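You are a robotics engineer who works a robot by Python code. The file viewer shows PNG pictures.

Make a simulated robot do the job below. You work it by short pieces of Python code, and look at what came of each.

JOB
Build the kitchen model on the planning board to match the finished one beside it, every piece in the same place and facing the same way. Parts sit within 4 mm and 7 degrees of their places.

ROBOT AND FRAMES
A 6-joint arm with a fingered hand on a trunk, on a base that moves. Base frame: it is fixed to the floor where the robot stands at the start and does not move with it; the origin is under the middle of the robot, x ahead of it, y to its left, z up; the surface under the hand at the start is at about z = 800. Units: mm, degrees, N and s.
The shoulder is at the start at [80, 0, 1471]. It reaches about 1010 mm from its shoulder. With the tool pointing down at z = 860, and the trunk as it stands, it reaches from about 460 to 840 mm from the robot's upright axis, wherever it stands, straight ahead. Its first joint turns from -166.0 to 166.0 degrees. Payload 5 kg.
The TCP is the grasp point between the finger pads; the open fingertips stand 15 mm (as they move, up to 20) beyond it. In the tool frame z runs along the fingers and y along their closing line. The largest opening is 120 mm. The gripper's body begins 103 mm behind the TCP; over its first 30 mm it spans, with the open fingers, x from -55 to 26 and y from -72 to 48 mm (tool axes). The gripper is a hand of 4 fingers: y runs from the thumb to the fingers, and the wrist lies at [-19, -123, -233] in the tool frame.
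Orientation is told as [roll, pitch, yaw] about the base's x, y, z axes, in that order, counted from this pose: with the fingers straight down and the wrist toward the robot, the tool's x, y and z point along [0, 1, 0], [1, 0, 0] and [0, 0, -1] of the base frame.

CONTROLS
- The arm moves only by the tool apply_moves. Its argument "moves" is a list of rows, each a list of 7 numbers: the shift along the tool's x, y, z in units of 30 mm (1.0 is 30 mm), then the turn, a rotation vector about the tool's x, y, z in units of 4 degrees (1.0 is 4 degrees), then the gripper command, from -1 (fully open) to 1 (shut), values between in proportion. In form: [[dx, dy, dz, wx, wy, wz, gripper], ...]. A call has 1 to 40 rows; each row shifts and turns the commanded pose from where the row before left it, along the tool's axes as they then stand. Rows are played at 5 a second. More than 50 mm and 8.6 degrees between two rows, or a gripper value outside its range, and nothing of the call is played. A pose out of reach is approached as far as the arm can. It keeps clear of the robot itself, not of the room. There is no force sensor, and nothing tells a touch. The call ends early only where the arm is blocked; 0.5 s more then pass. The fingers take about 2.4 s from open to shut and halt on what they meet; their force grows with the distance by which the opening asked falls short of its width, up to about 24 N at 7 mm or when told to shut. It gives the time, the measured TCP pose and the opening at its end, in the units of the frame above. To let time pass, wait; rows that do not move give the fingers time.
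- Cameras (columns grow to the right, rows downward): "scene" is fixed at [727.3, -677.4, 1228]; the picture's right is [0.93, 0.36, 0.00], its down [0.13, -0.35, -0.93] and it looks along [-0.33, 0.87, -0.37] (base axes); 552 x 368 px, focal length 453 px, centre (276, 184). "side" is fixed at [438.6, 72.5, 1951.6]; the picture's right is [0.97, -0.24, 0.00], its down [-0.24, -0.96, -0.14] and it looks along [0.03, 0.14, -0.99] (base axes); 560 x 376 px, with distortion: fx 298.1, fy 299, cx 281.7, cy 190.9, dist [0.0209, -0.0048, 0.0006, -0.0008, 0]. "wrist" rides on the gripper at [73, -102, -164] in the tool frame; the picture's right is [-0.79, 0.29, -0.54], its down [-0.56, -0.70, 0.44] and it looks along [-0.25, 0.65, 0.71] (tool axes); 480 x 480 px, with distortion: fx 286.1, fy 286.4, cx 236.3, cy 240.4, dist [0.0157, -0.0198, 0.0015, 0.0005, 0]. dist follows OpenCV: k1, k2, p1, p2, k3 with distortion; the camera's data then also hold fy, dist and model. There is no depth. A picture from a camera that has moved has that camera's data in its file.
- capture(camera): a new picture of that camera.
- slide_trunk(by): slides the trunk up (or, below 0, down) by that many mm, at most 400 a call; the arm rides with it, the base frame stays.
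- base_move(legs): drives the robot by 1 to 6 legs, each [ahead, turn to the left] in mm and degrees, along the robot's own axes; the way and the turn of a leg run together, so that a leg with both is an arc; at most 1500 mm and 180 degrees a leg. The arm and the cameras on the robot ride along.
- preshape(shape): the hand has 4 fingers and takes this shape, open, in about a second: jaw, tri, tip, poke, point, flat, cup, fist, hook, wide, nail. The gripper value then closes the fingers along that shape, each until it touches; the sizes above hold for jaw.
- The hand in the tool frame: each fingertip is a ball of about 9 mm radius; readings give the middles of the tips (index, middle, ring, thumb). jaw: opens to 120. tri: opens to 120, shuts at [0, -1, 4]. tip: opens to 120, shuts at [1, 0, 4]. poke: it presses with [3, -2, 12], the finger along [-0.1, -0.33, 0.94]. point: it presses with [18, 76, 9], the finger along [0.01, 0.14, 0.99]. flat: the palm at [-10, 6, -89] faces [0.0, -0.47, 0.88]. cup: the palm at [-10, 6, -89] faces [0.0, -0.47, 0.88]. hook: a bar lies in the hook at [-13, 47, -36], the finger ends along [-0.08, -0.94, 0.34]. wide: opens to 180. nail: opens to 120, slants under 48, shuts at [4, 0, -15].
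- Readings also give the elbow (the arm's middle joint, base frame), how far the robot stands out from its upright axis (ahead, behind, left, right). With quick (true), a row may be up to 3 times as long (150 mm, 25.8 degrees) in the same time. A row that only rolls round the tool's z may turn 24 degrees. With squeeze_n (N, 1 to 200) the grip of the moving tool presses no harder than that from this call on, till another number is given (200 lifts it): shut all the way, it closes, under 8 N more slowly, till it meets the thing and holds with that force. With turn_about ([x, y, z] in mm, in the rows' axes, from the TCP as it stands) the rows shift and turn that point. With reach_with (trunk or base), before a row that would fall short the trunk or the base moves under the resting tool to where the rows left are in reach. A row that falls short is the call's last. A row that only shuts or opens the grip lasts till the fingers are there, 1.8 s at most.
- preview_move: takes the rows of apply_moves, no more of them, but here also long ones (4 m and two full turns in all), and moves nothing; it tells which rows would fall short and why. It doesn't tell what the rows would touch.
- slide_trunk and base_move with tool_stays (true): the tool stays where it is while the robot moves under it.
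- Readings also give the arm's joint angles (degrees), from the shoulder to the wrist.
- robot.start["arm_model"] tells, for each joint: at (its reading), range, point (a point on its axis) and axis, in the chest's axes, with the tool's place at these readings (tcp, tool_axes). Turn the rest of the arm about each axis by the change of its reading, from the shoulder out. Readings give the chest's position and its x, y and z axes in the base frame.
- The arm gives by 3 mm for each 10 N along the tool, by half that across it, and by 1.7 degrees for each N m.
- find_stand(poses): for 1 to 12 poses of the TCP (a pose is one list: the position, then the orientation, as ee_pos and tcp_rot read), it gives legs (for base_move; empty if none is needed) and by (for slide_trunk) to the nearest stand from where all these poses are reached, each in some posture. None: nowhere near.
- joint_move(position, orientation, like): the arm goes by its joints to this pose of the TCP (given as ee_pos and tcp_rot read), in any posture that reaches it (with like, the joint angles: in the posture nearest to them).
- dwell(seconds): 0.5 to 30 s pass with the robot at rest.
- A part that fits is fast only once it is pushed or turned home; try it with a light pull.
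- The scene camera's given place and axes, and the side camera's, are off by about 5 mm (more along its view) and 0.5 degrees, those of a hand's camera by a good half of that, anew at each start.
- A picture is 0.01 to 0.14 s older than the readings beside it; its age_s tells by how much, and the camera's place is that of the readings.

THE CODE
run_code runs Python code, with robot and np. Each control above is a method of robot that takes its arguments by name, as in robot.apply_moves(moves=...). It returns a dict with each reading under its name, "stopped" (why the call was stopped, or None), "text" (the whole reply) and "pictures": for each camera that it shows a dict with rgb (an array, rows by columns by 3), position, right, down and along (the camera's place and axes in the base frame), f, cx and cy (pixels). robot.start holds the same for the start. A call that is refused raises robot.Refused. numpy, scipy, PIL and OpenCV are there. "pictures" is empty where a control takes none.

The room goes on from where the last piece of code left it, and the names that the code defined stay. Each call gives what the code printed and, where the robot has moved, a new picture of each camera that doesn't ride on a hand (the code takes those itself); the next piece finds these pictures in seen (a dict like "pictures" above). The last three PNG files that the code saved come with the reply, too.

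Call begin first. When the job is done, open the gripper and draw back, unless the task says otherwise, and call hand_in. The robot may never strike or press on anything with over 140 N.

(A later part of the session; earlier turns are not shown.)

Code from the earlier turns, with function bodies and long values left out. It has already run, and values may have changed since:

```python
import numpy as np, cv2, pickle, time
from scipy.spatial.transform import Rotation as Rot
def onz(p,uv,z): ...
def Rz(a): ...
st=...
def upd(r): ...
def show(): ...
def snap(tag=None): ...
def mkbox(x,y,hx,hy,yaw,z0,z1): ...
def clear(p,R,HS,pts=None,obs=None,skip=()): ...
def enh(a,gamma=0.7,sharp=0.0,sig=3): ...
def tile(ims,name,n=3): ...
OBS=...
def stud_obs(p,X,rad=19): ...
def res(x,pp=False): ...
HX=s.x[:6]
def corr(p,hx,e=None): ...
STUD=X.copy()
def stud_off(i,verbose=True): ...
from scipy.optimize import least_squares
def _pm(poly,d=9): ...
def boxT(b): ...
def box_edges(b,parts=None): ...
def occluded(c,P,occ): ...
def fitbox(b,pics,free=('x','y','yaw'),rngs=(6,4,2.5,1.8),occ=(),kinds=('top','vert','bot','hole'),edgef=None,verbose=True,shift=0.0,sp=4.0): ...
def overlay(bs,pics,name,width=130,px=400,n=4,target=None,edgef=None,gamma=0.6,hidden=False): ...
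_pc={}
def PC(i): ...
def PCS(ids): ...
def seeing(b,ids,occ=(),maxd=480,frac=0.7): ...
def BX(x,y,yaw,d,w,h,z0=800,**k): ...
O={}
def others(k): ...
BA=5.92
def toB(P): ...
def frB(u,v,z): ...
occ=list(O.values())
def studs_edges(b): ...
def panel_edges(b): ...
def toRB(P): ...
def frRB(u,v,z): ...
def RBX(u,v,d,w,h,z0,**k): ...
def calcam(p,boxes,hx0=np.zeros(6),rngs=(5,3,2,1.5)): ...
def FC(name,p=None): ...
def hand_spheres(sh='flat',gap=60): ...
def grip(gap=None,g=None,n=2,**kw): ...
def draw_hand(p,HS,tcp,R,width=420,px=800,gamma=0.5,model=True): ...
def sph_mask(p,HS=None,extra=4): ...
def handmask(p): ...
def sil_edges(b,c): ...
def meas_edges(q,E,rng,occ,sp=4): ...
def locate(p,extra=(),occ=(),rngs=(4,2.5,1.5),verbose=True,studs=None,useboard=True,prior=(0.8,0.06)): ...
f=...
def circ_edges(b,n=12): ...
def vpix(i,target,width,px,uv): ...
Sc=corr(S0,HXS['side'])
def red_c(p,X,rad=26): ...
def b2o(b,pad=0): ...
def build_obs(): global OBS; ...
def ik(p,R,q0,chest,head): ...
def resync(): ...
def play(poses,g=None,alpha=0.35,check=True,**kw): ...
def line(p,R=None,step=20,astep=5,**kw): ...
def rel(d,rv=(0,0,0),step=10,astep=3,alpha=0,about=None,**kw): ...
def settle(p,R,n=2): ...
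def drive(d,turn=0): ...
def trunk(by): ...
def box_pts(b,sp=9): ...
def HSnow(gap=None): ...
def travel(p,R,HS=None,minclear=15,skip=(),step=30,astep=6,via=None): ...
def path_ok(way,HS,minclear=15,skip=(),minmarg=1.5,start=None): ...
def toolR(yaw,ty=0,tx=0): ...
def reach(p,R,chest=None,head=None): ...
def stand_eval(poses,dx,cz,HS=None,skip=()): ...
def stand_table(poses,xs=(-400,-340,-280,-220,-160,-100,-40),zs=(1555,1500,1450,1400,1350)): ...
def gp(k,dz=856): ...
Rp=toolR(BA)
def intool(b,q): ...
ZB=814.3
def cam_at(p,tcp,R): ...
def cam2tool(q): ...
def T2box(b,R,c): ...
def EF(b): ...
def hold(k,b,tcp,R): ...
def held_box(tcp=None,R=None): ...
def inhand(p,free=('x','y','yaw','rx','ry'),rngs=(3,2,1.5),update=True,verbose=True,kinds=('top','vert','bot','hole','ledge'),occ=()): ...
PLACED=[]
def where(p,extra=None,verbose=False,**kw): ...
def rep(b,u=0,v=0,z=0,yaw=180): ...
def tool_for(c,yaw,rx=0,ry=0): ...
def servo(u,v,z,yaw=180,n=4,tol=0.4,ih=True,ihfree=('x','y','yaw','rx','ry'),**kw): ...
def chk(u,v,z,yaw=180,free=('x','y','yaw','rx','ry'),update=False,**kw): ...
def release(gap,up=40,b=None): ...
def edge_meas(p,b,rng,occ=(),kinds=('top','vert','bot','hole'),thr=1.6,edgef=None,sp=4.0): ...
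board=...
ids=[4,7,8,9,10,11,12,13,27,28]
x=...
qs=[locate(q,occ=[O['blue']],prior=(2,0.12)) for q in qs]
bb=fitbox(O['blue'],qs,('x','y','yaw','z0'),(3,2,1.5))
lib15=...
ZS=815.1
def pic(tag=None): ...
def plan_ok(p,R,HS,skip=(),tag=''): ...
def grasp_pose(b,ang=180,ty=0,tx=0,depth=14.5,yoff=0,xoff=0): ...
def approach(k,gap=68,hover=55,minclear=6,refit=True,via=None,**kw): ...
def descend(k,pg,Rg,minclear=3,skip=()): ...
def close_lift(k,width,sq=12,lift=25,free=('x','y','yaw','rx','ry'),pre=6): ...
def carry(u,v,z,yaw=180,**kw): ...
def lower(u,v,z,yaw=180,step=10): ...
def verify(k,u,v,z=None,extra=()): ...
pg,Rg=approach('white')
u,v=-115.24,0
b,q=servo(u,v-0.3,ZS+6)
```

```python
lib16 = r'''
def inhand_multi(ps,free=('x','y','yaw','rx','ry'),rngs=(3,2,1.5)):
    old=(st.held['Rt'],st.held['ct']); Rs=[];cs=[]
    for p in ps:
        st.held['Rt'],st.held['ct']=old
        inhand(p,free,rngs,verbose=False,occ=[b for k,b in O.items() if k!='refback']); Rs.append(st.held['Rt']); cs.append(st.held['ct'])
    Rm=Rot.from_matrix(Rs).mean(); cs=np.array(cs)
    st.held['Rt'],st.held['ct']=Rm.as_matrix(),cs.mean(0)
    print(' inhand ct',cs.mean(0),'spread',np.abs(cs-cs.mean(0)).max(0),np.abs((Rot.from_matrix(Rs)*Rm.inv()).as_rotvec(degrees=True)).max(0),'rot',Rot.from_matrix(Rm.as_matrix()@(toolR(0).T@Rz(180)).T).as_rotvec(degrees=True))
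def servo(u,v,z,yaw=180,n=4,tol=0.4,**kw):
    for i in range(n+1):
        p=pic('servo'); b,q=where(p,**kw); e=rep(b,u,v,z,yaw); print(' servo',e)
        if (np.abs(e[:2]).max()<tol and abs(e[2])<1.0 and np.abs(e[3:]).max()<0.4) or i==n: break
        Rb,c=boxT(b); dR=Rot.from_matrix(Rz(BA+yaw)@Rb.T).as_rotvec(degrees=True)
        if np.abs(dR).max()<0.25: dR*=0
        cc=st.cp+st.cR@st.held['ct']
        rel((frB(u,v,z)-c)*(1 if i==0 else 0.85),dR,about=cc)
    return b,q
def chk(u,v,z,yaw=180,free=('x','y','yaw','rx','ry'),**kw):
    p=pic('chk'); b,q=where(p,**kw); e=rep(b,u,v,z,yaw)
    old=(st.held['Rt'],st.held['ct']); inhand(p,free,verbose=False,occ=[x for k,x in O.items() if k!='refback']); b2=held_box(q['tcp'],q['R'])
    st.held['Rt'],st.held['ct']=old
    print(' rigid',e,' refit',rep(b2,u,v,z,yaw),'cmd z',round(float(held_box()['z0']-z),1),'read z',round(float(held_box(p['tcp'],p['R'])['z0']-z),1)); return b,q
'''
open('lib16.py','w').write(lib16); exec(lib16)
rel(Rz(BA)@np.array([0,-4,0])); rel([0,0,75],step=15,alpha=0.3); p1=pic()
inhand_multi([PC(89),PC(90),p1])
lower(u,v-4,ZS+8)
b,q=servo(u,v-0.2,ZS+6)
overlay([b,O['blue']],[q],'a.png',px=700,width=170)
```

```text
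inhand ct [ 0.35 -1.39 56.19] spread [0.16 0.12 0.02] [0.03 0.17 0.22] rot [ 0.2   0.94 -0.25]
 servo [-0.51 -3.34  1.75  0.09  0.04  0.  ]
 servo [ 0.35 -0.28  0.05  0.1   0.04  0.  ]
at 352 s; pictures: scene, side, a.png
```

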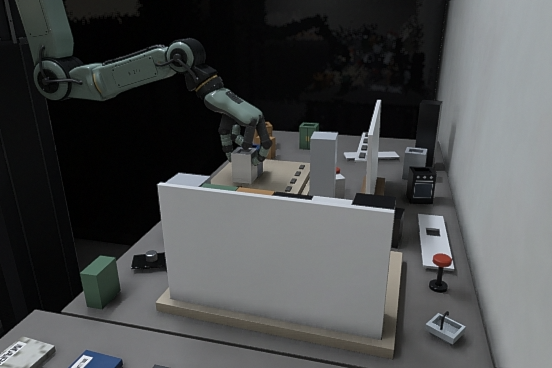

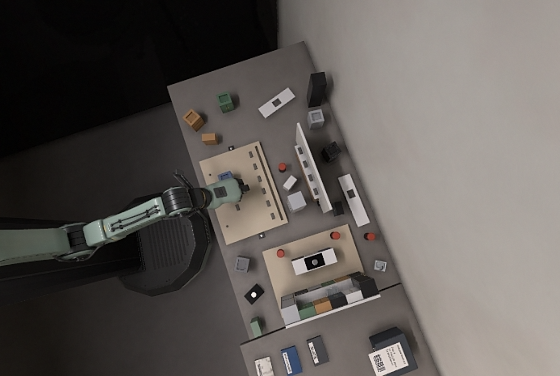

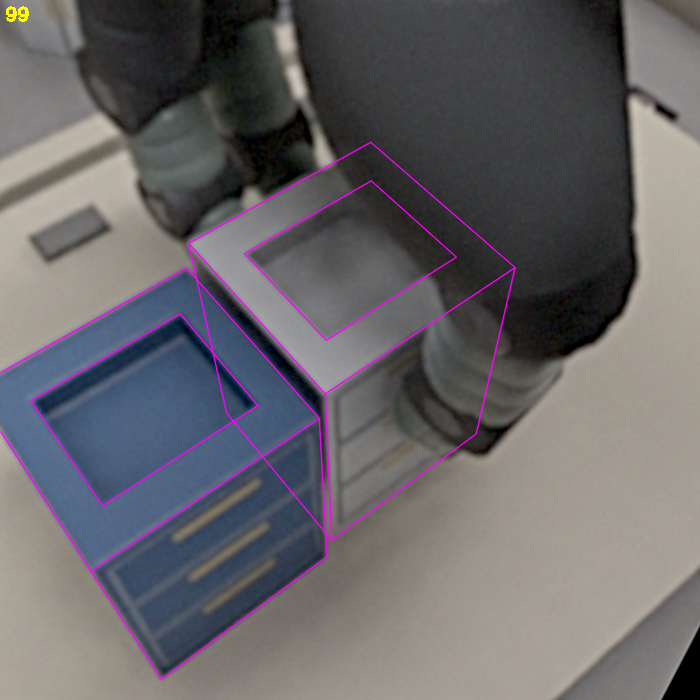

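```python
for dz in (-2,-2,-2,-1.5):
    rel([0,0,dz]); b,q=chk(u,v,ZS)
overlay([b,O['blue']],[q],'a.png',px=700,width=170)
```

```text
rigid [ 0.44 -0.5   3.96  0.11  0.03 -0.01]  refit [-0.88 -0.22  3.96 -0.11 -0.19 -0.89] cmd z 4.1 read z 4.3
 rigid [ 0.47 -0.43  2.55  0.1   0.02 -0.02]  refit [-1.53 -4.66  2.55 -0.52  3.16 -1.6 ] cmd z 2.1 read z 3.5
 rigid [-0.3  -0.51  0.78  0.09  0.03  0.  ]  refit [-2.08 -2.17  0.78 -0.38  1.27 -1.27] cmd z 0.1 read z 1.7
 rigid [-0.03 -0.58  0.06  0.09  0.02  0.07]  refit [-1.3   3.85  0.06  1.09 -3.34 -0.66] cmd z -1.4 read z 0.2
at 356 s; pictures: scene, side, a.png
```

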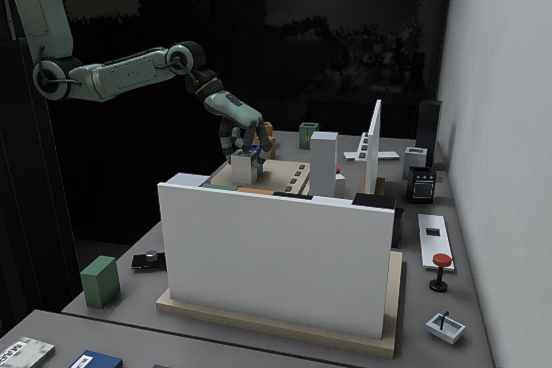

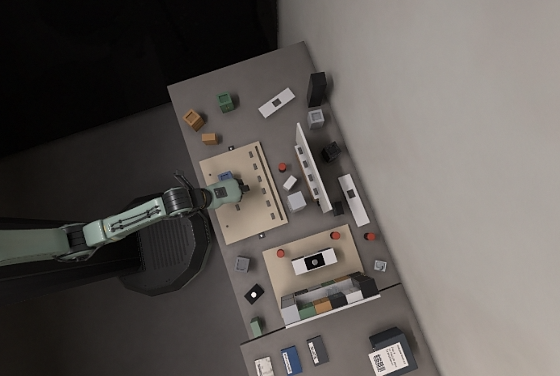

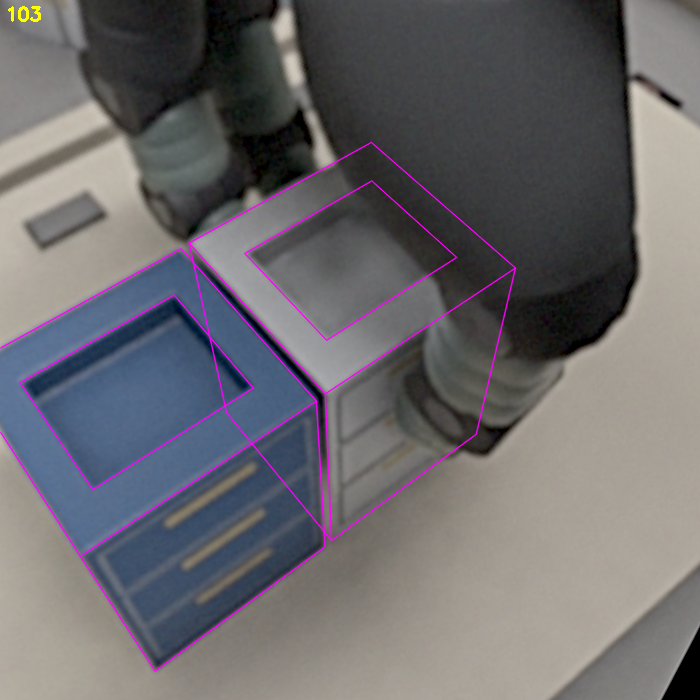

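```python
def nominal(k,u,v,z,**kw):
    b=dict(st.held['b'] if st.held else O[k]); c=frB(u,v,0); b.update(x=c[0],y=c[1],z0=z,yaw=BA+180,rx=0,ry=0); return b
rel([0,0,0.7]); release(66,60,nominal('white',u,v,ZS)); PLACED.append('white')
bb,q=verify('white',u,v); O['white']=bb; overlay([bb,O['blue']],[q],'b.png',px=500,width=170)
pg,Rg=approach('dark'); descend('dark',pg,Rg); close_lift('dark',48); p0=PC(-1)
u,v=-115.24,-51.1
carry(u,v-4,ZS+85); p1=pic(); inhand_multi([p0,p1])
lower(u,v-4,ZS+8)
b,q=servo(u,v-0.1,ZS+6)
overlay([b,O['white']],[q],'a.png',px=700,width=170)
```

```text
placed white [-0.18 -0.85  0.    0.49  0.    0.  ]
grasp clear 41.5 rboard marg 16.4
{'x': 273.87, 'y': -0.22, 'yaw': 156.08} n 198 views 1 mad 0.13
 seen-known [0.35 0.81 0.31]
 gap 44.0 [[10.6, 29.5, 4.9], [-12.9, 30.4, 3.8], [-32.9, -6.6, -76.9], [0.9, -32.3, 3.1]]
inhand d [-1.44  0.61  0.    0.28  0.    0.  ]
inhand d [-0.59  0.1   0.   -0.06  0.19 -0.51]
 gap 44.0 ct [ 0.36 -2.01 55.44]
 inhand ct [ 0.34 -1.99 55.44] spread [0.01 0.02 0.  ] [0.02 0.06 0.01] rot [ 0.33 -0.13 -0.09]
 servo [ 0.11 -4.25  1.33 -0.1  -0.05  0.28]
 servo [ 0.01  0.12  0.69 -0.09  0.1  -0.21]
at 380 s; pictures: scene, side, pre.png, lift.png, a.png
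```

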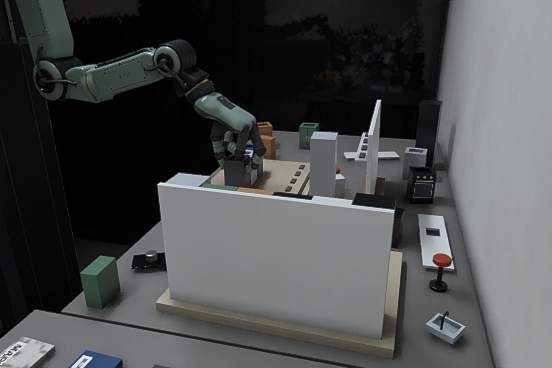

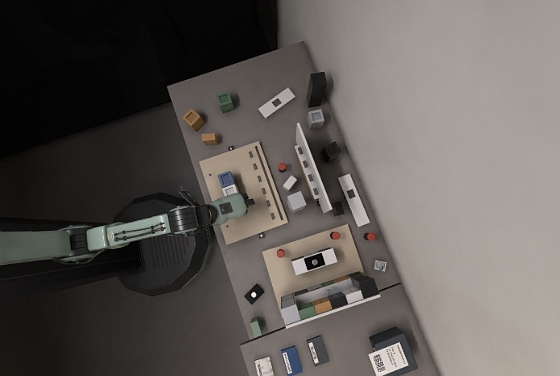

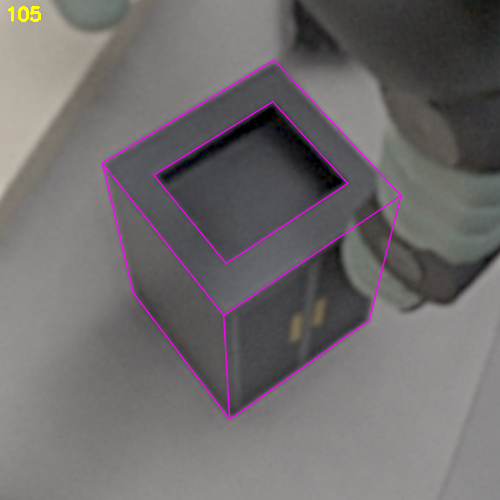

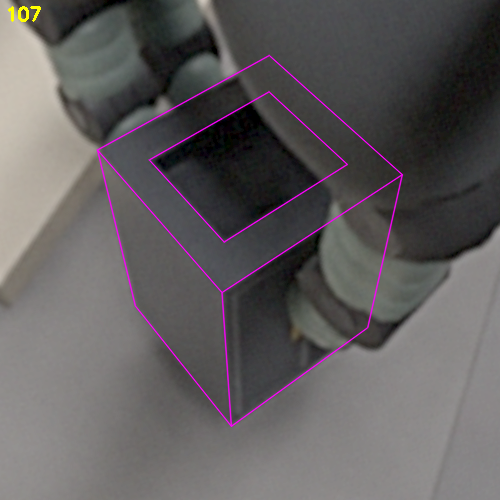

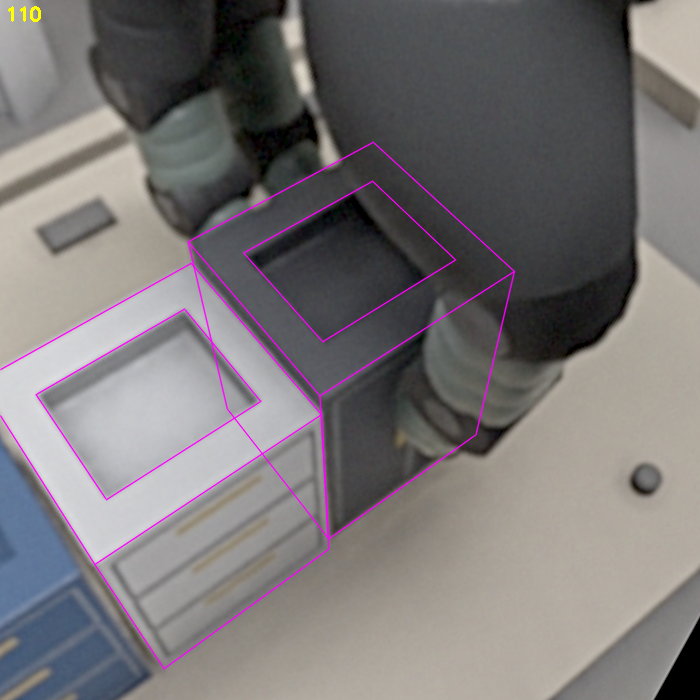

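```python
def seat(u,v,z,steps=(-2.5,-2,-2,-1.5),**kw):
    for dz in steps:
        rel([0,0,dz]); p=pic('chk'); b,q=where(p,**kw); e=rep(b,u,v,z)
        print(' seat',e,'cmd z',round(float(held_box()['z0']-z),1),'read z',round(float(held_box(p['tcp'],p['R'])['z0']-z),1))
    return b,q,e
rel(Rz(BA)@np.array([0,-0.4,0]))
b,q,e=seat(u,v,ZS)
overlay([b,O['white']],[q],'a.png',px=600,width=170)
if e[2]<0.7:
    rel([0,0,0.7]); release(66,60,nominal('dark',u,v,ZS)); PLACED.append('dark')
    bb,q=verify('dark',u,v); O['dark']=bb; overlay([bb,O['white'],O['blue']],[q],'b.png',px=700,width=220)
```

```text
seat [ 0.16 -0.95  4.76 -0.12  0.08 -0.23] cmd z 4.1 read z 5.4
 seat [-0.13 -0.89  1.03 -0.11  0.07 -0.28] cmd z 2.1 read z 1.5
 seat [-0.13 -0.82  0.72 -0.13  0.08 -0.23] cmd z 0.1 read z 1.2
 seat [-0.02 -0.82  0.45 -0.12  0.07 -0.17] cmd z -1.4 read z 0.4
 placed dark [ 0.46 -0.89  0.    0.25  0.    0.  ]
at 388 s; pictures: scene, side, a.png, b.png
```

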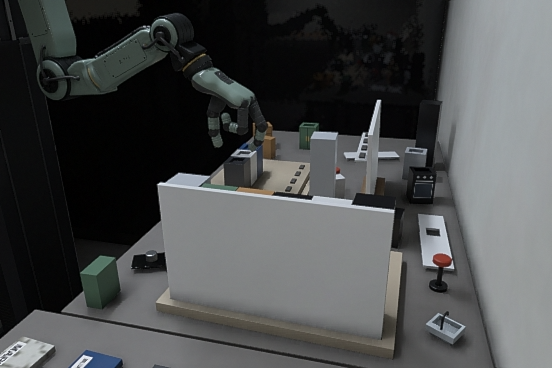

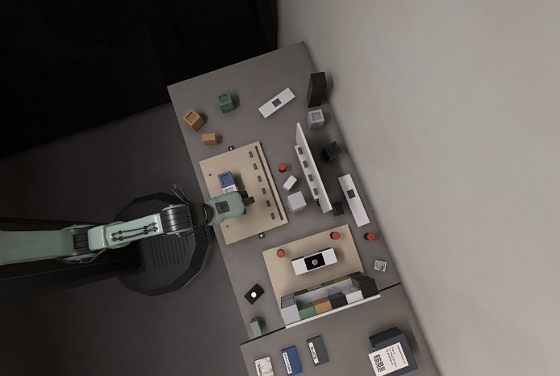

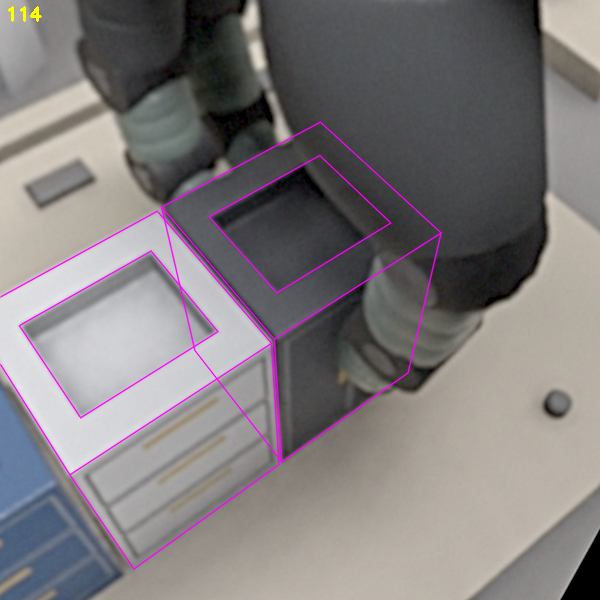

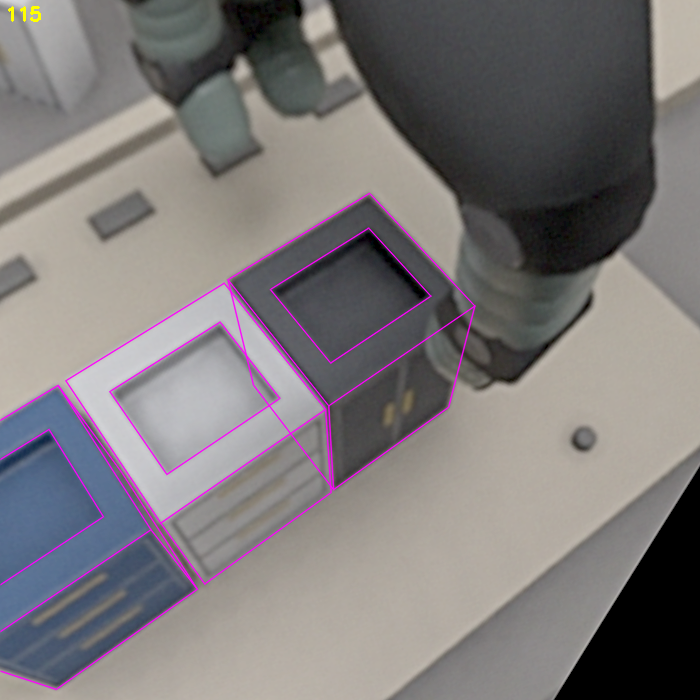

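```python
pg,Rg=approach('orange'); descend('orange',pg,Rg); close_lift('orange',48); p0=PC(-1)
u,v=0,76.6
carry(u,v,ZS+85); p1=pic(); inhand_multi([p0,p1])
lower(u,v,ZS+8)
b,q=servo(u,v,ZS+6)
overlay([b],[q],'a.png',px=700,width=170)
```

```text
grasp clear 22.9 w_orange marg 22.1
{'x': 211.81, 'y': 573.92, 'yaw': -55.18} n 205 views 1 mad 0.12
 seen-known [ 1.09 -1.6   0.46]
 gap 42.7 [[11.4, 29.5, 4.9], [-10.5, 29.8, 3.6], [-33.6, -6.4, -77.5], [-0.1, -31.4, 2.5]]
inhand d [-0.09 -1.08  0.   -0.08  0.    0.  ]
inhand d [ 0.51  0.18  0.    0.08  0.59 -0.2 ]
 gap 42.7 ct [-1.16 -1.77 57.02]
 inhand ct [-0.35 -2.03 57.03] spread [0.8  0.27 0.  ] [0.27 1.01 0.91] rot [ 0.59  0.33 -0.75]
 servo [-0.39 -0.15  1.95  0.03 -0.22  0.14]
 servo [ 0.68  0.22  0.15  0.03 -0.22  0.14]
 servo [ 0.63  0.21  0.24  0.02 -0.22  0.14]
 servo [-0.25  0.02 -0.13  0.03 -0.23  0.12]
at 414 s; pictures: scene, side, pre.png, lift.png, a.png
```

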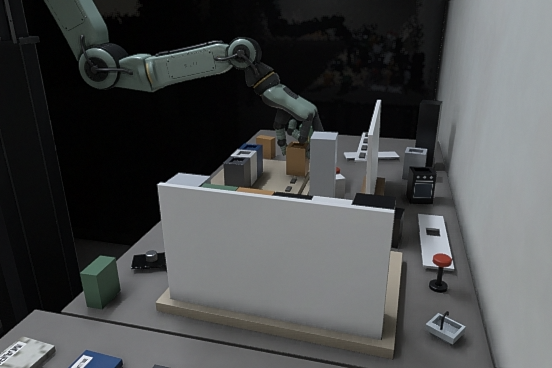

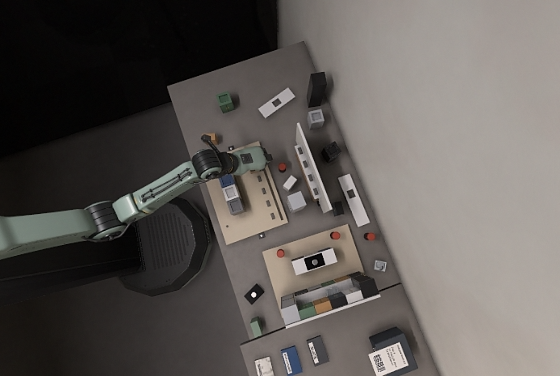

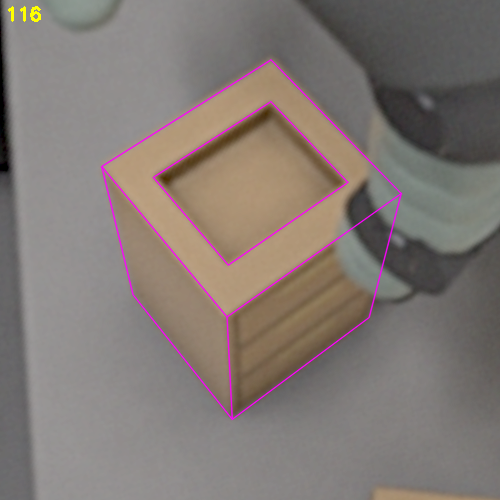

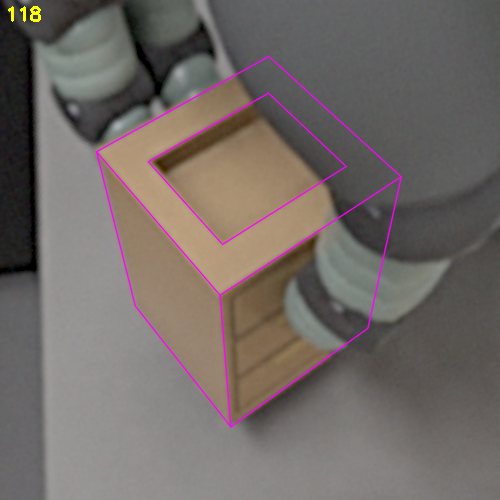

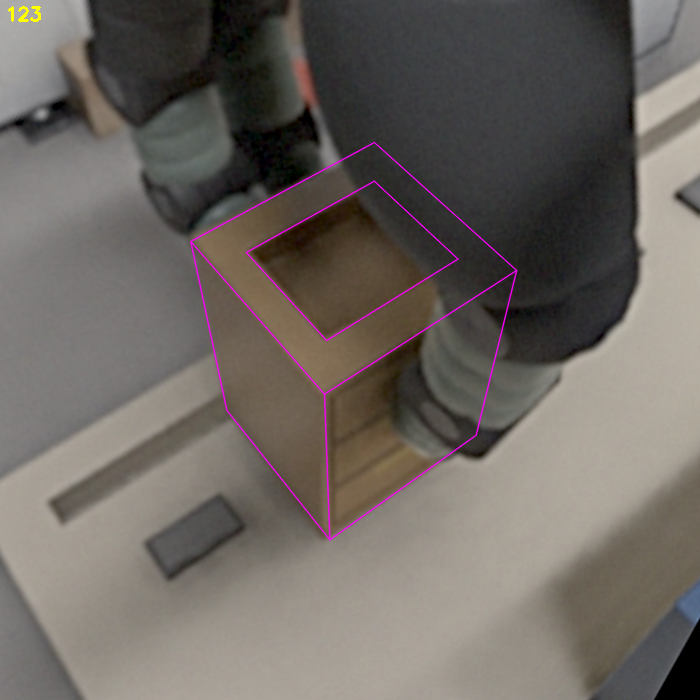

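```python
inhand_multi([PC(-1),PC(-2),PC(-4)])
b,q=servo(u,v,ZS+6)
b,q,e=seat(u,v,ZS,(-2,-2,-2,-1.5))
overlay([b],[q],'a.png',px=600,width=170)
if e[2]<0.7:
    rel([0,0,0.7]); release(66,60,nominal('orange',u,v,ZS)); PLACED.append('orange')
    bb,q=verify('orange',u,v); O['orange']=bb; overlay([bb],[q],'b.png',px=600,width=220)
```

```text
inhand ct [ 0.14 -2.31 57.02] spread [0.05 0.05 0.  ] [0.   0.03 0.05] rot [ 0.98  0.7  -1.52]
 servo [-0.51  0.5  -0.21  0.81 -0.59 -0.27]
 servo [-1.06 -1.08  0.43 -0.2   0.35 -0.07]
 servo [-0.15  0.16 -0.67 -0.19 -0.12 -0.16]
 seat [-0.03  0.18  3.88 -0.2  -0.1  -0.15] cmd z 3.5 read z 4.4
 seat [ 0.03  0.25  1.56 -0.18 -0.14 -0.16] cmd z 1.5 read z 2.2
 seat [ 0.11  0.36 -0.32 -0.19 -0.11 -0.16] cmd z -0.5 read z 0.8
 seat [ 0.11  0.27 -0.41 -0.17 -0.12 -0.17] cmd z -2.0 read z 0.6
 placed orange [-0.45 -0.    0.   -0.19  0.    0.  ]
at 424 s; pictures: scene, side, a.png, b.png
```

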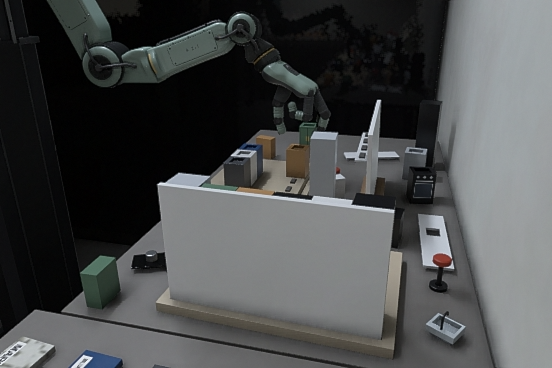

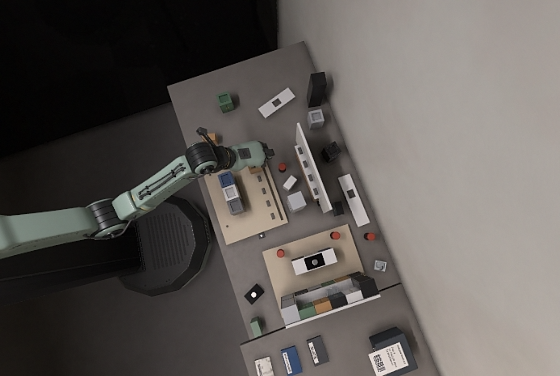

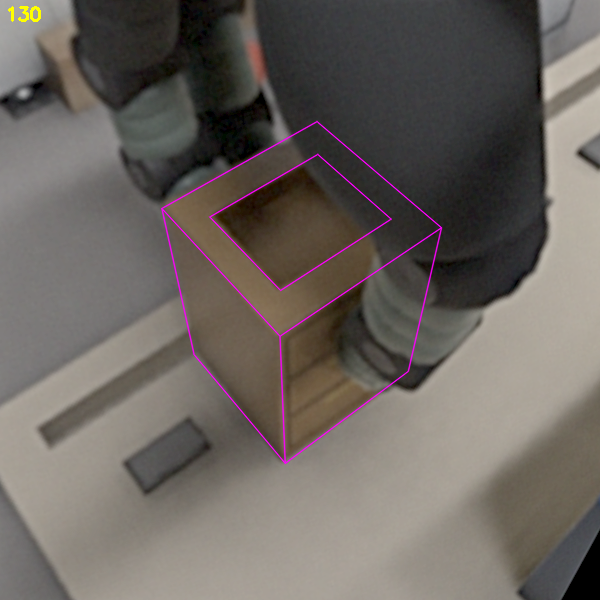

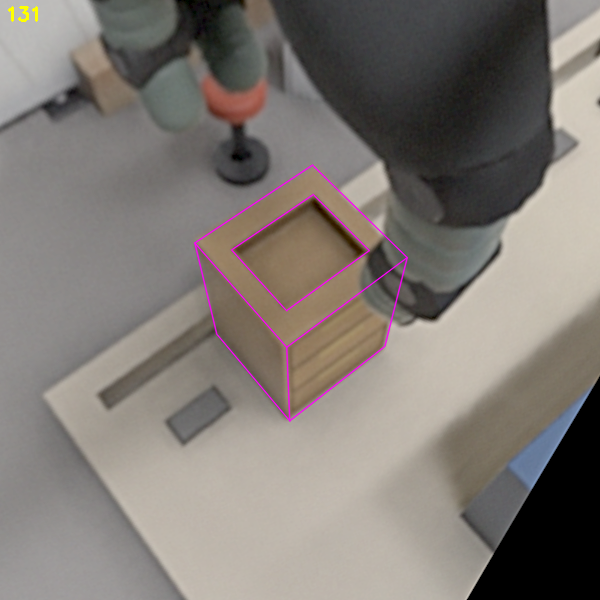

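```python
pg,Rg=approach('green'); descend('green',pg,Rg); close_lift('green',48); p0=PC(-1)
u,v=0,25.5
carry(u,v-25,ZS+85); p1=pic(); lower(u,v-50,ZS+20); p2=pic(); inhand_multi([p1,p2])
lower(u,v-4,ZS+10)
b,q=servo(u,v,ZS+6)
overlay([b,O['orange']],[q],'a.png',px=700,width=170)
```

```text
grasp clear 93.1 w_orange marg 2.8
{'x': 347.15, 'y': 617.74, 'yaw': -84.22} n 209 views 1 mad 0.16
 seen-known [ 0.34 -1.72  0.66]
Traceback (most recent call last):
  File "code49", line 2, in <module>
    pg,Rg=approach('green'); descend('green',pg,Rg); close_lift('green',48); p0=PC(-1)
                             ~~~~~~~^^^^^^^^^^^^^^^
Exception: descent blocked (93.4, 'w_orange') 0.49913074823831316
at 429 s; pictures: scene, side, pre.png
```

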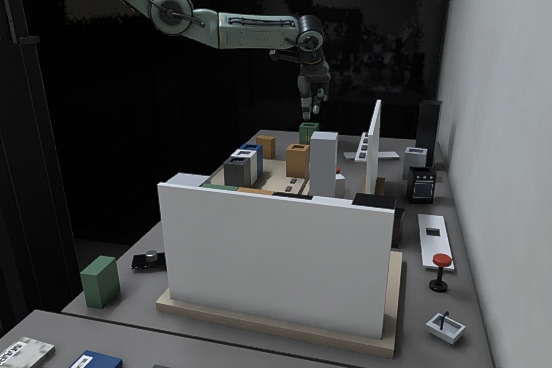

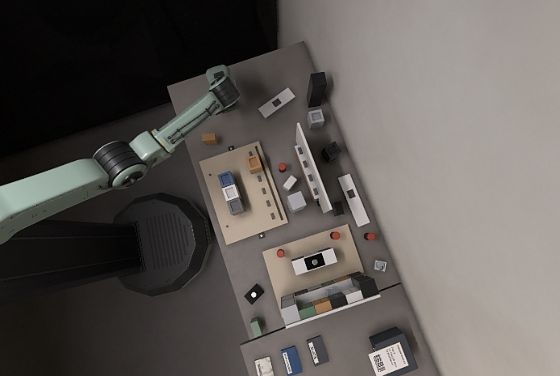

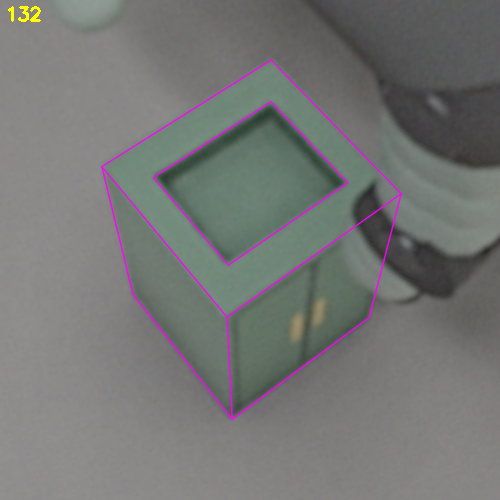

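```python
rel([0,0,20],alpha=0.3); drive(50)
pg,Rg=approach('green'); descend('green',pg,Rg); close_lift('green',48); p0=PC(-1)
u,v=0,25.5
carry(u,v-25,ZS+85); p1=pic(); carry(u-5,v-30,ZS+20,minclear=5); p2=pic(); inhand_multi([p1,p2])
lower(u,v-4,ZS+10)
b,q=servo(u,v,ZS+6)
overlay([b,O['orange']],[q],'a.png',px=700,width=170)
```

```text
t 433.2 p [397.0, 618.0, 931.8] rot [-0.1, 0.2, 95.0] gap 65.8 q [-28.5, 44.6, 0.0, 47.0, 34.4, -77.8, -70.5] base [-227.3, 192.8, -0.3] chestz 1457.0
grasp clear 92.8 w_orange marg 36.4
{'x': 346.65, 'y': 618.4, 'yaw': -84.07} n 211 views 1 mad 0.17
 seen-known [-0.32 -0.2   0.47]
 gap 42.2 [[11.1, 28.7, 5.3], [-10.5, 29.8, 5.4], [-32.5, -6.7, -77.3], [0.4, -32.9, 3.7]]
inhand d [ 0.79 -2.54  0.    1.47  0.    0.  ]
inhand d [-0.04 -1.06  0.    0.46 -0.19 -0.99]
 gap 42.3 ct [-0.04 -3.38 56.43]
 inhand ct [-0.56 -3.08 56.44] spread [0.18 0.03 0.  ] [0.06 0.03 0.57] rot [ 0.73 -0.93 -1.79]
 servo [-0.26 -4.56  2.58 -0.3   0.28 -0.09]
 servo [-0.16 -0.17 -0.53  0.08 -0.26 -0.03]
at 454 s; pictures: scene, side, pre.png, lift.png, a.png
```

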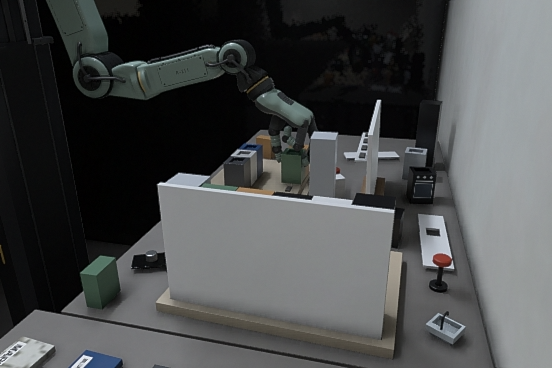

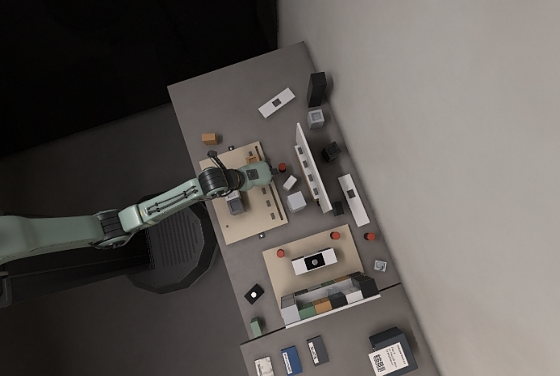

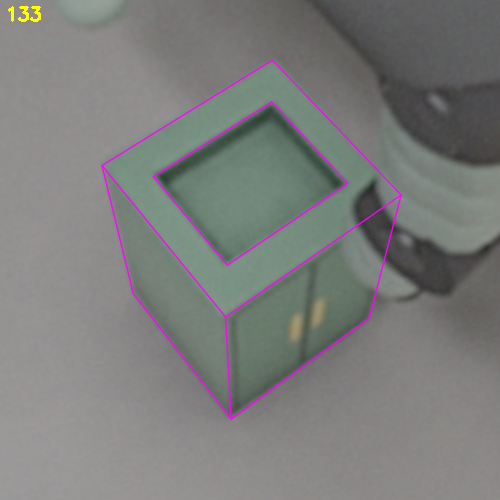

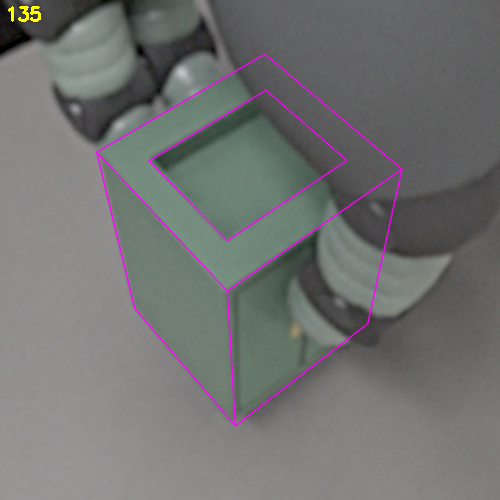

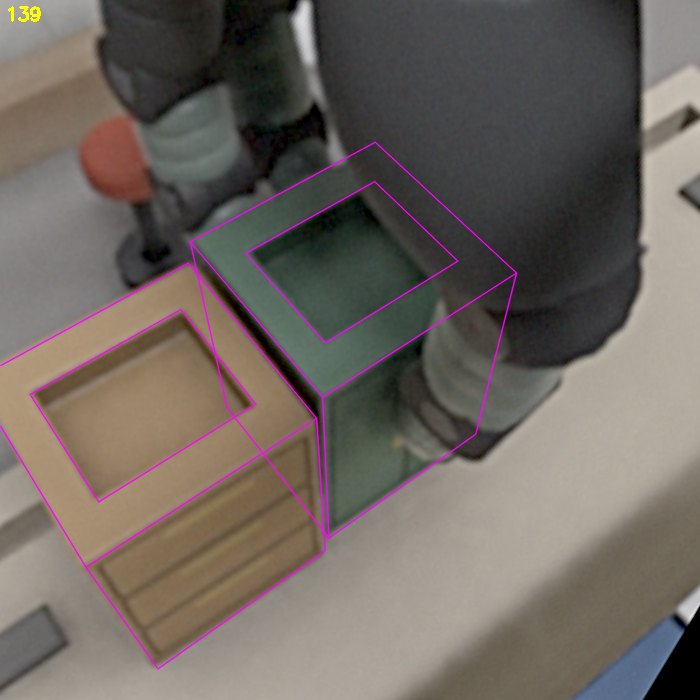

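```python
b,q,e=seat(u,v,ZS,(-2,-2,-1.5,-1.5))
overlay([b],[q],'a.png',px=600,width=170)
if e[2]<0.7:
    rel([0,0,0.7]); release(66,60,nominal('green',u,v,ZS)); PLACED.append('green')
    bb,q=verify('green',u,v); O['green']=bb; overlay([bb],[q],'b.png',px=600,width=220)
def search(k,angs,tys=(-40,-30,-20,-10,0,10,20,30,40),txs=(0,),sh='tri',gap=64,depth=12,lift=(0,40,90),xs=(-220,-160,-100,-40),zs=(1555,1480,1400),top=8,**kw):
    H=hand_spheres(sh,gap); out=[]
    for ang in angs:
        for ty in tys:
            for tx in txs:
                p,R=grasp_pose(O[k],ang,ty,tx,depth,**kw)
                c=min([clear(p+[0,0,l],R,H,skip=(k,'table','board')) for l in lift],key=lambda x:x[0])
                if c[0]<0: continue
                best=None
                for x in xs:
                    for z in zs:
                        r=stand_eval([(p,R),(p+[0,0,lift[-1]],R)],x-st.chest[0],z)
                        if r and (best is None or min(r[0],r[1]/2)>best[0]): best=(min(r[0],r[1]/2),x,z)
                out.append((c[0],c[1],ang,ty,tx,round((O[k]['yaw']-ang+180)%360-180),best))
    out.sort(key=lambda x:-x[0])
    for o in out[:top]: print(k,'clear %.0f %s ang %d ty %d tx %d toolyaw %d'%o[:6],None if o[6] is None else np.round(o[6]))
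search('dish',(180,0)); search('oven',(180,0,90,270),tys=(-30,-20,-15,-10,-5,0,5,10,15,20,30),txs=(0,-8),top=14)
```

```text
seat [-0.2   0.78  3.22  0.05 -0.23 -0.02] cmd z 5.0 read z 4.3
 seat [ 0.01  0.25  1.76  0.08 -0.25 -0.04] cmd z 3.0 read z 1.9
 seat [ 0.05  0.28  0.48  0.08 -0.26 -0.05] cmd z 1.5 read z 0.4
 seat [ 0.09  0.48 -0.    0.1  -0.24 -0.07] cmd z 0.0 read z 0.3
 placed green [ 0.1  -0.13  0.   -0.66  0.    0.  ]
dish clear 8 panel ang 180 ty 30 tx 0 toolyaw -91 [  14.  -40. 1400.]
dish clear 8 tallK ang 180 ty 20 tx 0 toolyaw -91 [  10.  -40. 1400.]
dish clear 7 panel ang 180 ty 40 tx 0 toolyaw -91 [  18.  -40. 1400.]
dish clear 5 room ang 180 ty 10 tx 0 toolyaw -91 None
oven clear 11 room ang 0 ty 5 tx 0 toolyaw -74 [  14.  -40. 1480.]
oven clear 8 panel ang 0 ty 5 tx -8 toolyaw -74 [  13.  -40. 1400.]
oven clear 2 panel ang 0 ty 10 tx 0 toolyaw -74 [  15. -100. 1400.]
at 462 s; pictures: scene, side, a.png, b.png
```

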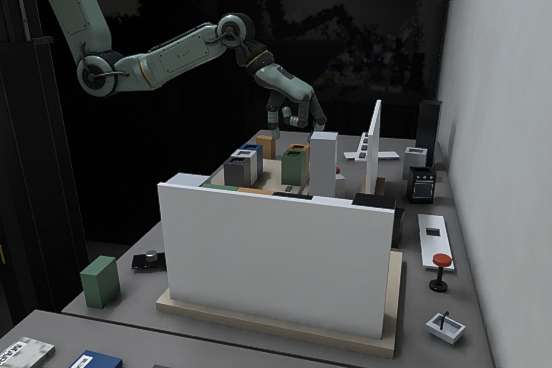

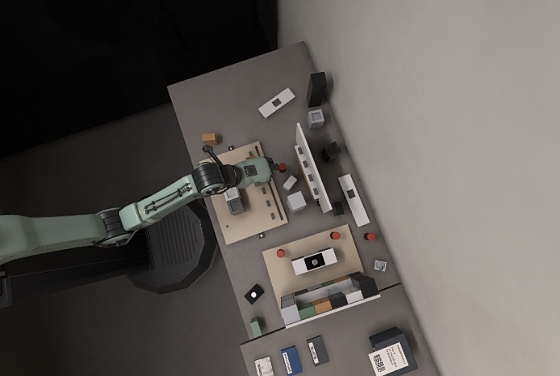

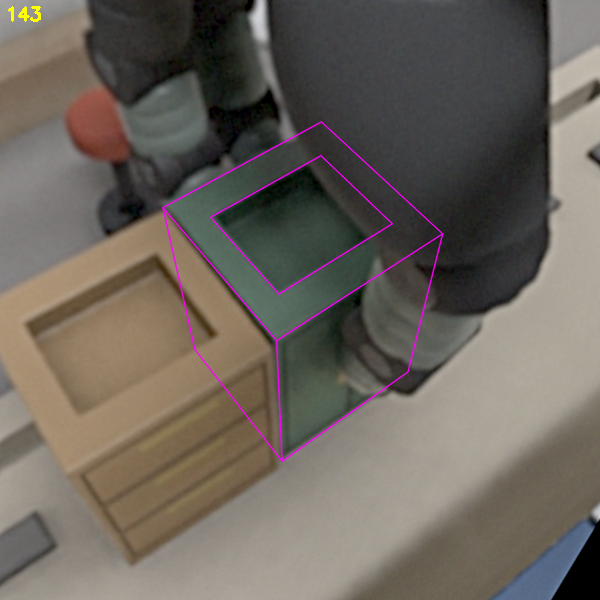

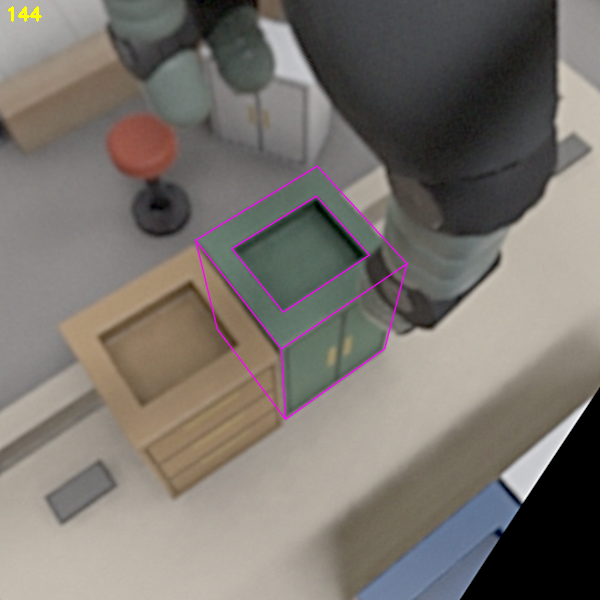

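```python
b=O['top_isl']
for ang in (0,180):
    R=toolR(b['yaw']-ang); p=np.array([b['x'],b['y'],814.]); print(ang,clear(p,R,hand_spheres('tri',64),skip=('table','top_isl')))
    stand_table([(p,R),(p+[0,0,120],R)],xs=(-280,-230,-160,-100,-40),zs=(1500,1450,1400,1350,1300))
print('place'); stand_table([(frB(-115,0,897),Rp),(frB(-115,0,940),Rp)],xs=(-280,-230,-160,-100,-40),zs=(1500,1450,1400,1350,1300))
search('tallK',(180,0,90,270),tys=(-30,-20,-10,0,10,20,30,40),depth=22,lift=(0,30),top=10)
```

```text
0 (np.float64(22.81579670359301), 'panel')
  z\x      -280     -230     -160     -100      -40
 1500        --       --       --       --       --
 1450        --       --       --       --       --
 1400        --       --       --       --   16/ 17
 1350        --       --       --       --   10/  8
 1300        --       --       --   12/ 14    5/  1
180 (np.float64(68.16858194248334), 'dish')
  z\x      -280     -230     -160     -100      -40
 1500        --       --       --       --       --
 1450        --       --       --       --       --
 1400        --       --       --       --       --
 1350        --       --       --       --   -4/130
 1300        --       --       --    0/130   -9/124
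place
  z\x      -280     -230     -160     -100      -40
 1500    14/208    7/208   -2/208  -11/208  -20/208
 1450    16/208    9/208   -1/208  -10/208  -20/208
 1400    18/208   11/208    1/208   -8/208  -18/208
 1350    16/203   13/202    3/201   -5/204  -15/206
 1300     7/191    4/176   -1/159  -10/153  -18/159
tallK clear 39 room ang 180 ty 40 tx 0 toolyaw -96 None
tallK clear 32 room ang 180 ty 30 tx 0 toolyaw -96 None
tallK clear 30 room ang 0 ty -30 tx 0 toolyaw 84 [  48.  -40. 1480.]
tallK clear 23 room ang 0 ty -20 tx 0 toolyaw 84 [  44.  -40. 1480.]
tallK clear 12 room ang 0 ty -10 tx 0 toolyaw 84 [  24.  -40. 1480.]
at 462 s; pictures: none, as the robot has not moved
```

```python
def stand2(poses,x,y,hd,cz,skip=()):
    ch=np.array([x,y,cz],float); m=1e9; cl=1e9
    for p,R in poses:
        r=reach(p,R,ch,hd)
        if r is None: return None
        m=min(m,r[2]); cl=min(cl,clear(np.array(p,float),R,np.array([[0,0,-200,1.]]),r[3],skip=skip)[0])
    return m,cl
def line_table(poses,hd,ss,zs=(1555,1500,1450,1400,1350),o=None):
    o=st.chest[:2] if o is None else o
    print('  z\\s '+''.join('%9d'%x for x in ss))
    for cz in zs:
        s='%5d '%cz
        for d in ss:
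            xy=o+d*Rz(hd)[:2,0]; r=stand2(poses,xy[0],xy[1],hd,cz); s+='       --' if r is None else ' %4.0f/%3.0f'%r
        print(s)
ss=(-120,-60,0,80,160,240,300)
def up(pr,h): return [pr,(pr[0]+[0,0,h],pr[1])]
b=O['top_isl']
for name,ps in (('top_isl 0',up((np.array([b['x'],b['y'],814.]),toolR(b['yaw'])),100)),('top_isl 180',up((np.array([b['x'],b['y'],814.]),toolR(b['yaw']-180)),100)),('place isl',[(frB(-115,0,897),Rp),(frB(-115,0,940),Rp)]),
   ('tallK 0 -20',up(grasp_pose(O['tallK'],0,-20,0,22),30)),('tallK 180 30',up(grasp_pose(O['tallK'],180,30,0,22),30)),('dish',up(grasp_pose(O['dish'],180,20,0,14),100)),('oven',up(grasp_pose(O['oven'],0,5,0,12),100))):
    print(name); line_table(ps,50,ss)
```

```text
top_isl 0
  z\s      -120      -60        0       80      160      240      300
 1555        --       --       --       --       --       --       --
 1500        --       --       --       --       --       --    7/ 26
 1450        --       --       --       --       --       --    3/ 26
 1400        --       --       --       --       --    4/ 26   -3/ 25
 1350        --       --       --       --       --   -2/ 22   -8/ 22
top_isl 180
  z\s      -120      -60        0       80      160      240      300
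 1555        --       --       --       --       --       --   24/130
 1500        --       --       --       --       --   19/130   17/130
 1450        --       --       --       --       --   13/130   10/130
 1400        --       --       --       --   12/130    7/130    4/118
 1350        --       --       --       --    6/130    1/ 96   -1/ 77
place isl
  z\s      -120      -60        0       80      160      240      300
 1555    23/208   17/208   11/208    6/208    3/208    2/208    4/208
 1500    23/208   17/208   11/208    6/208    3/208    3/208    4/208
 1450    24/208   18/208   13/208    7/208    4/208    4/207    6/201
 1400    26/208   20/208   15/208   10/207    7/205    6/197    8/168
 1350    20/205   17/204   15/202   12/199    8/187    4/149   -0/121
tallK 0 -20
  z\s      -120      -60        0       80      160      240      300
 1555        --       --       --       --       --   15/ 89   37/ 89
 1500        --       --       --       --       --   34/ 89   34/ 89
 1450        --       --       --       --   11/ 89   35/ 89   28/ 89
 1400        --       --       --       --   27/ 89   29/ 89   22/ 89
 1350        --       --       --       --   34/ 89   23/ 89   17/ 89
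tallK 180 30
  z\s      -120      -60        0       80      160      240      300
 1555        --       --       --       --       --       --   32/110
 1500        --       --       --       --       --   21/110   26/110
 1450        --       --       --       --       --   24/110   20/110
 1400        --       --       --       --       --   19/110   15/110
 1350        --       --       --       --   10/110   14/110   11/110
dish
  z\s      -120      -60        0       80      160      240      300
 1555        --       --       --       --       --       --    4/ 70
 1500        --       --       --       --       --       --   27/ 70
 1450        --       --       --       --       --   24/ 70   21/ 70
 1400        --       --       --       --       --   18/ 70   16/ 70
 1350        --       --       --       --   18/ 70   13/ 70   10/ 70
oven
  z\s      -120      -60        0       80      160      240      300
 1555        --       --       --       --       --       --       --
 1500        --       --       --       --       --       --   21/ 41
 1450        --       --       --       --       --   16/ 41   30/ 40
 1400        --       --       --       --       --   26/ 38   24/ 35
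 1350        --       --       --       --    4/ 41   20/ 33   18/ 28
at 462 s; pictures: none, as the robot has not moved
```

```python
def drive(d,turn=0,stays=False):
    upd(robot.base_move(legs=[[d,turn]],tool_stays=stays)); 
    if 'short' in st.r['text']: print(st.r['text'])
    upd(robot.dwell(seconds=1.5)); resync(); show()
print(onz(Sc,[(5,155),(140,112)],0))
travel([440,420,1060],toolR(10)); trunk(25)
drive(0,50,True); drive(265,0,True); print(st.r['text'])
```

```text
[[-1212.91  1009.52     0.  ]
 [ -301.    1093.86    -0.  ]]
t 466.0 p [441.4, 420.6, 1086.5] rot [0.1, -0.2, 9.9] gap 65.5 q [-22.2, 27.2, 0.0, 101.8, -7.0, -92.3, 9.1] base [-227.3, 192.8, -0.3] chestz 1480.2
t 475.2 p [442.9, 410.3, 1085.5] rot [0.3, -0.1, 9.4] gap 65.5 q [35.4, 28.1, 0.0, 100.1, -2.2, -91.2, 3.4] base [-232.2, 197.6, 48.8] chestz 1480.2
t 482.8 p [445.6, 415.9, 1086.0] rot [0.3, -0.1, 9.5] gap 65.5 q [62.4, 7.6, 0.0, 132.9, 14.4, -105.3, -14.7] base [-55.9, 395.8, 48.8] chestz 1480.1
t: 482.8
ee_pos: [445.6, 415.9, 1086.0]
tcp_rot: [0.3, -0.1, 9.5]
finger_gap: 65.5
shape: tri
fingertips: [[12.3, 42.3, 5.1], [-10.8, 41.4, 5.7], [-32.9, -9.1, -65.1], [-0.2, -42.8, 4.1]]
joint angles: [62.4, 7.6, 0.0, 132.9, 14.4, -105.3, -14.7]
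elbow: [86.6, 433.3, 1083.6]
trunk travel left (down, up): [-758.0, 82.0]
robot x, y, heading: [-55.9, 395.8, 48.8]
stands out: [413.0, 296.0, 338.0, 432.0]
chest position: [-55.2, 394.2, 1480.1]
chest axes: [[0.6562, 0.7546, 0.0], [-0.7546, 0.6562, 0.0001], [0.0001, -0.0001, 1.0]]
at 483 s; pictures: scene, side
```

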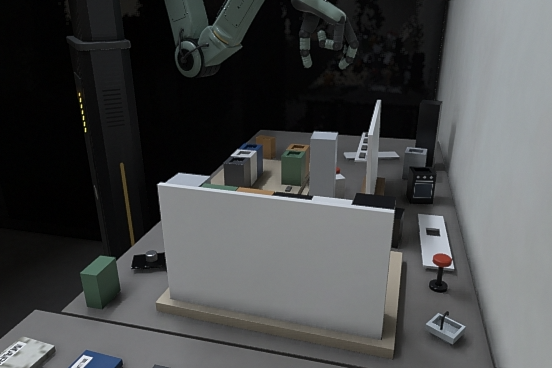

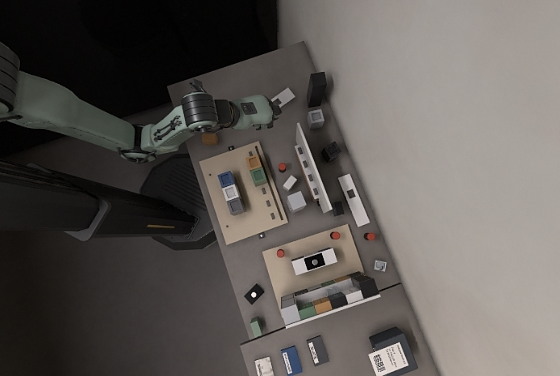

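```python
_bo=build_obs
def build_obs():
    _bo(); c=frB(0,880+200,0); OBS['leftwall']=mkbox(c[0],c[1],2500,200,BA,0,2500)
build_obs()
qs=[]
for p,R in (([560,560,960],toolR(-60,10)),([600,640,960],toolR(-80,25)),([520,560,900],toolR(-20,0,-10)),([500,640,860],toolR(-50,0,-25))):
    try: travel(p,R); qs.append(pic())
    except Exception as e: print(e)
tile([enh(q['rgb']) for q in qs],'a.png',4)
b=dict(O['top_isl'],h=5,z0=804.5)
b=fitbox(b,qs+PCS([18,14,16,15,27,7]),('x','y','yaw','d','w','z0','h','hd','hw','hx','hy'),(3,2,1.5),others('top_isl'),shift=0.6,sp=3)
overlay(b,qs,'b.png',px=600,width=190,n=2); O['top_isl']=b
t=fitbox(dict(O['tallK'],d=47.8,w=49.8),qs+PCS([31,16,4,7,27]),('x','y','yaw','h'),(4,3,2,1.5),others('tallK'),shift=0.6)
overlay(t,qs+PCS([31,4]),'c.png',px=450,width=220,n=3); O['tallK']=t
```

```text
{'x': 545.06, 'y': 581.4, 'yaw': 113.08, 'd': 48.94, 'w': 151.81, 'z0': 808.62, 'h': -0.01, 'hd': 26.36, 'hw': 32.18, 'hx': 0.12, 'hy': 0.03} n 1852 views 10 mad 0.06
{'x': 692.15, 'y': 555.8, 'yaw': 84.85, 'h': 177.03} n 1645 views 9 mad 0.17
at 493 s; pictures: scene, side, a.png, b.png, c.png
```

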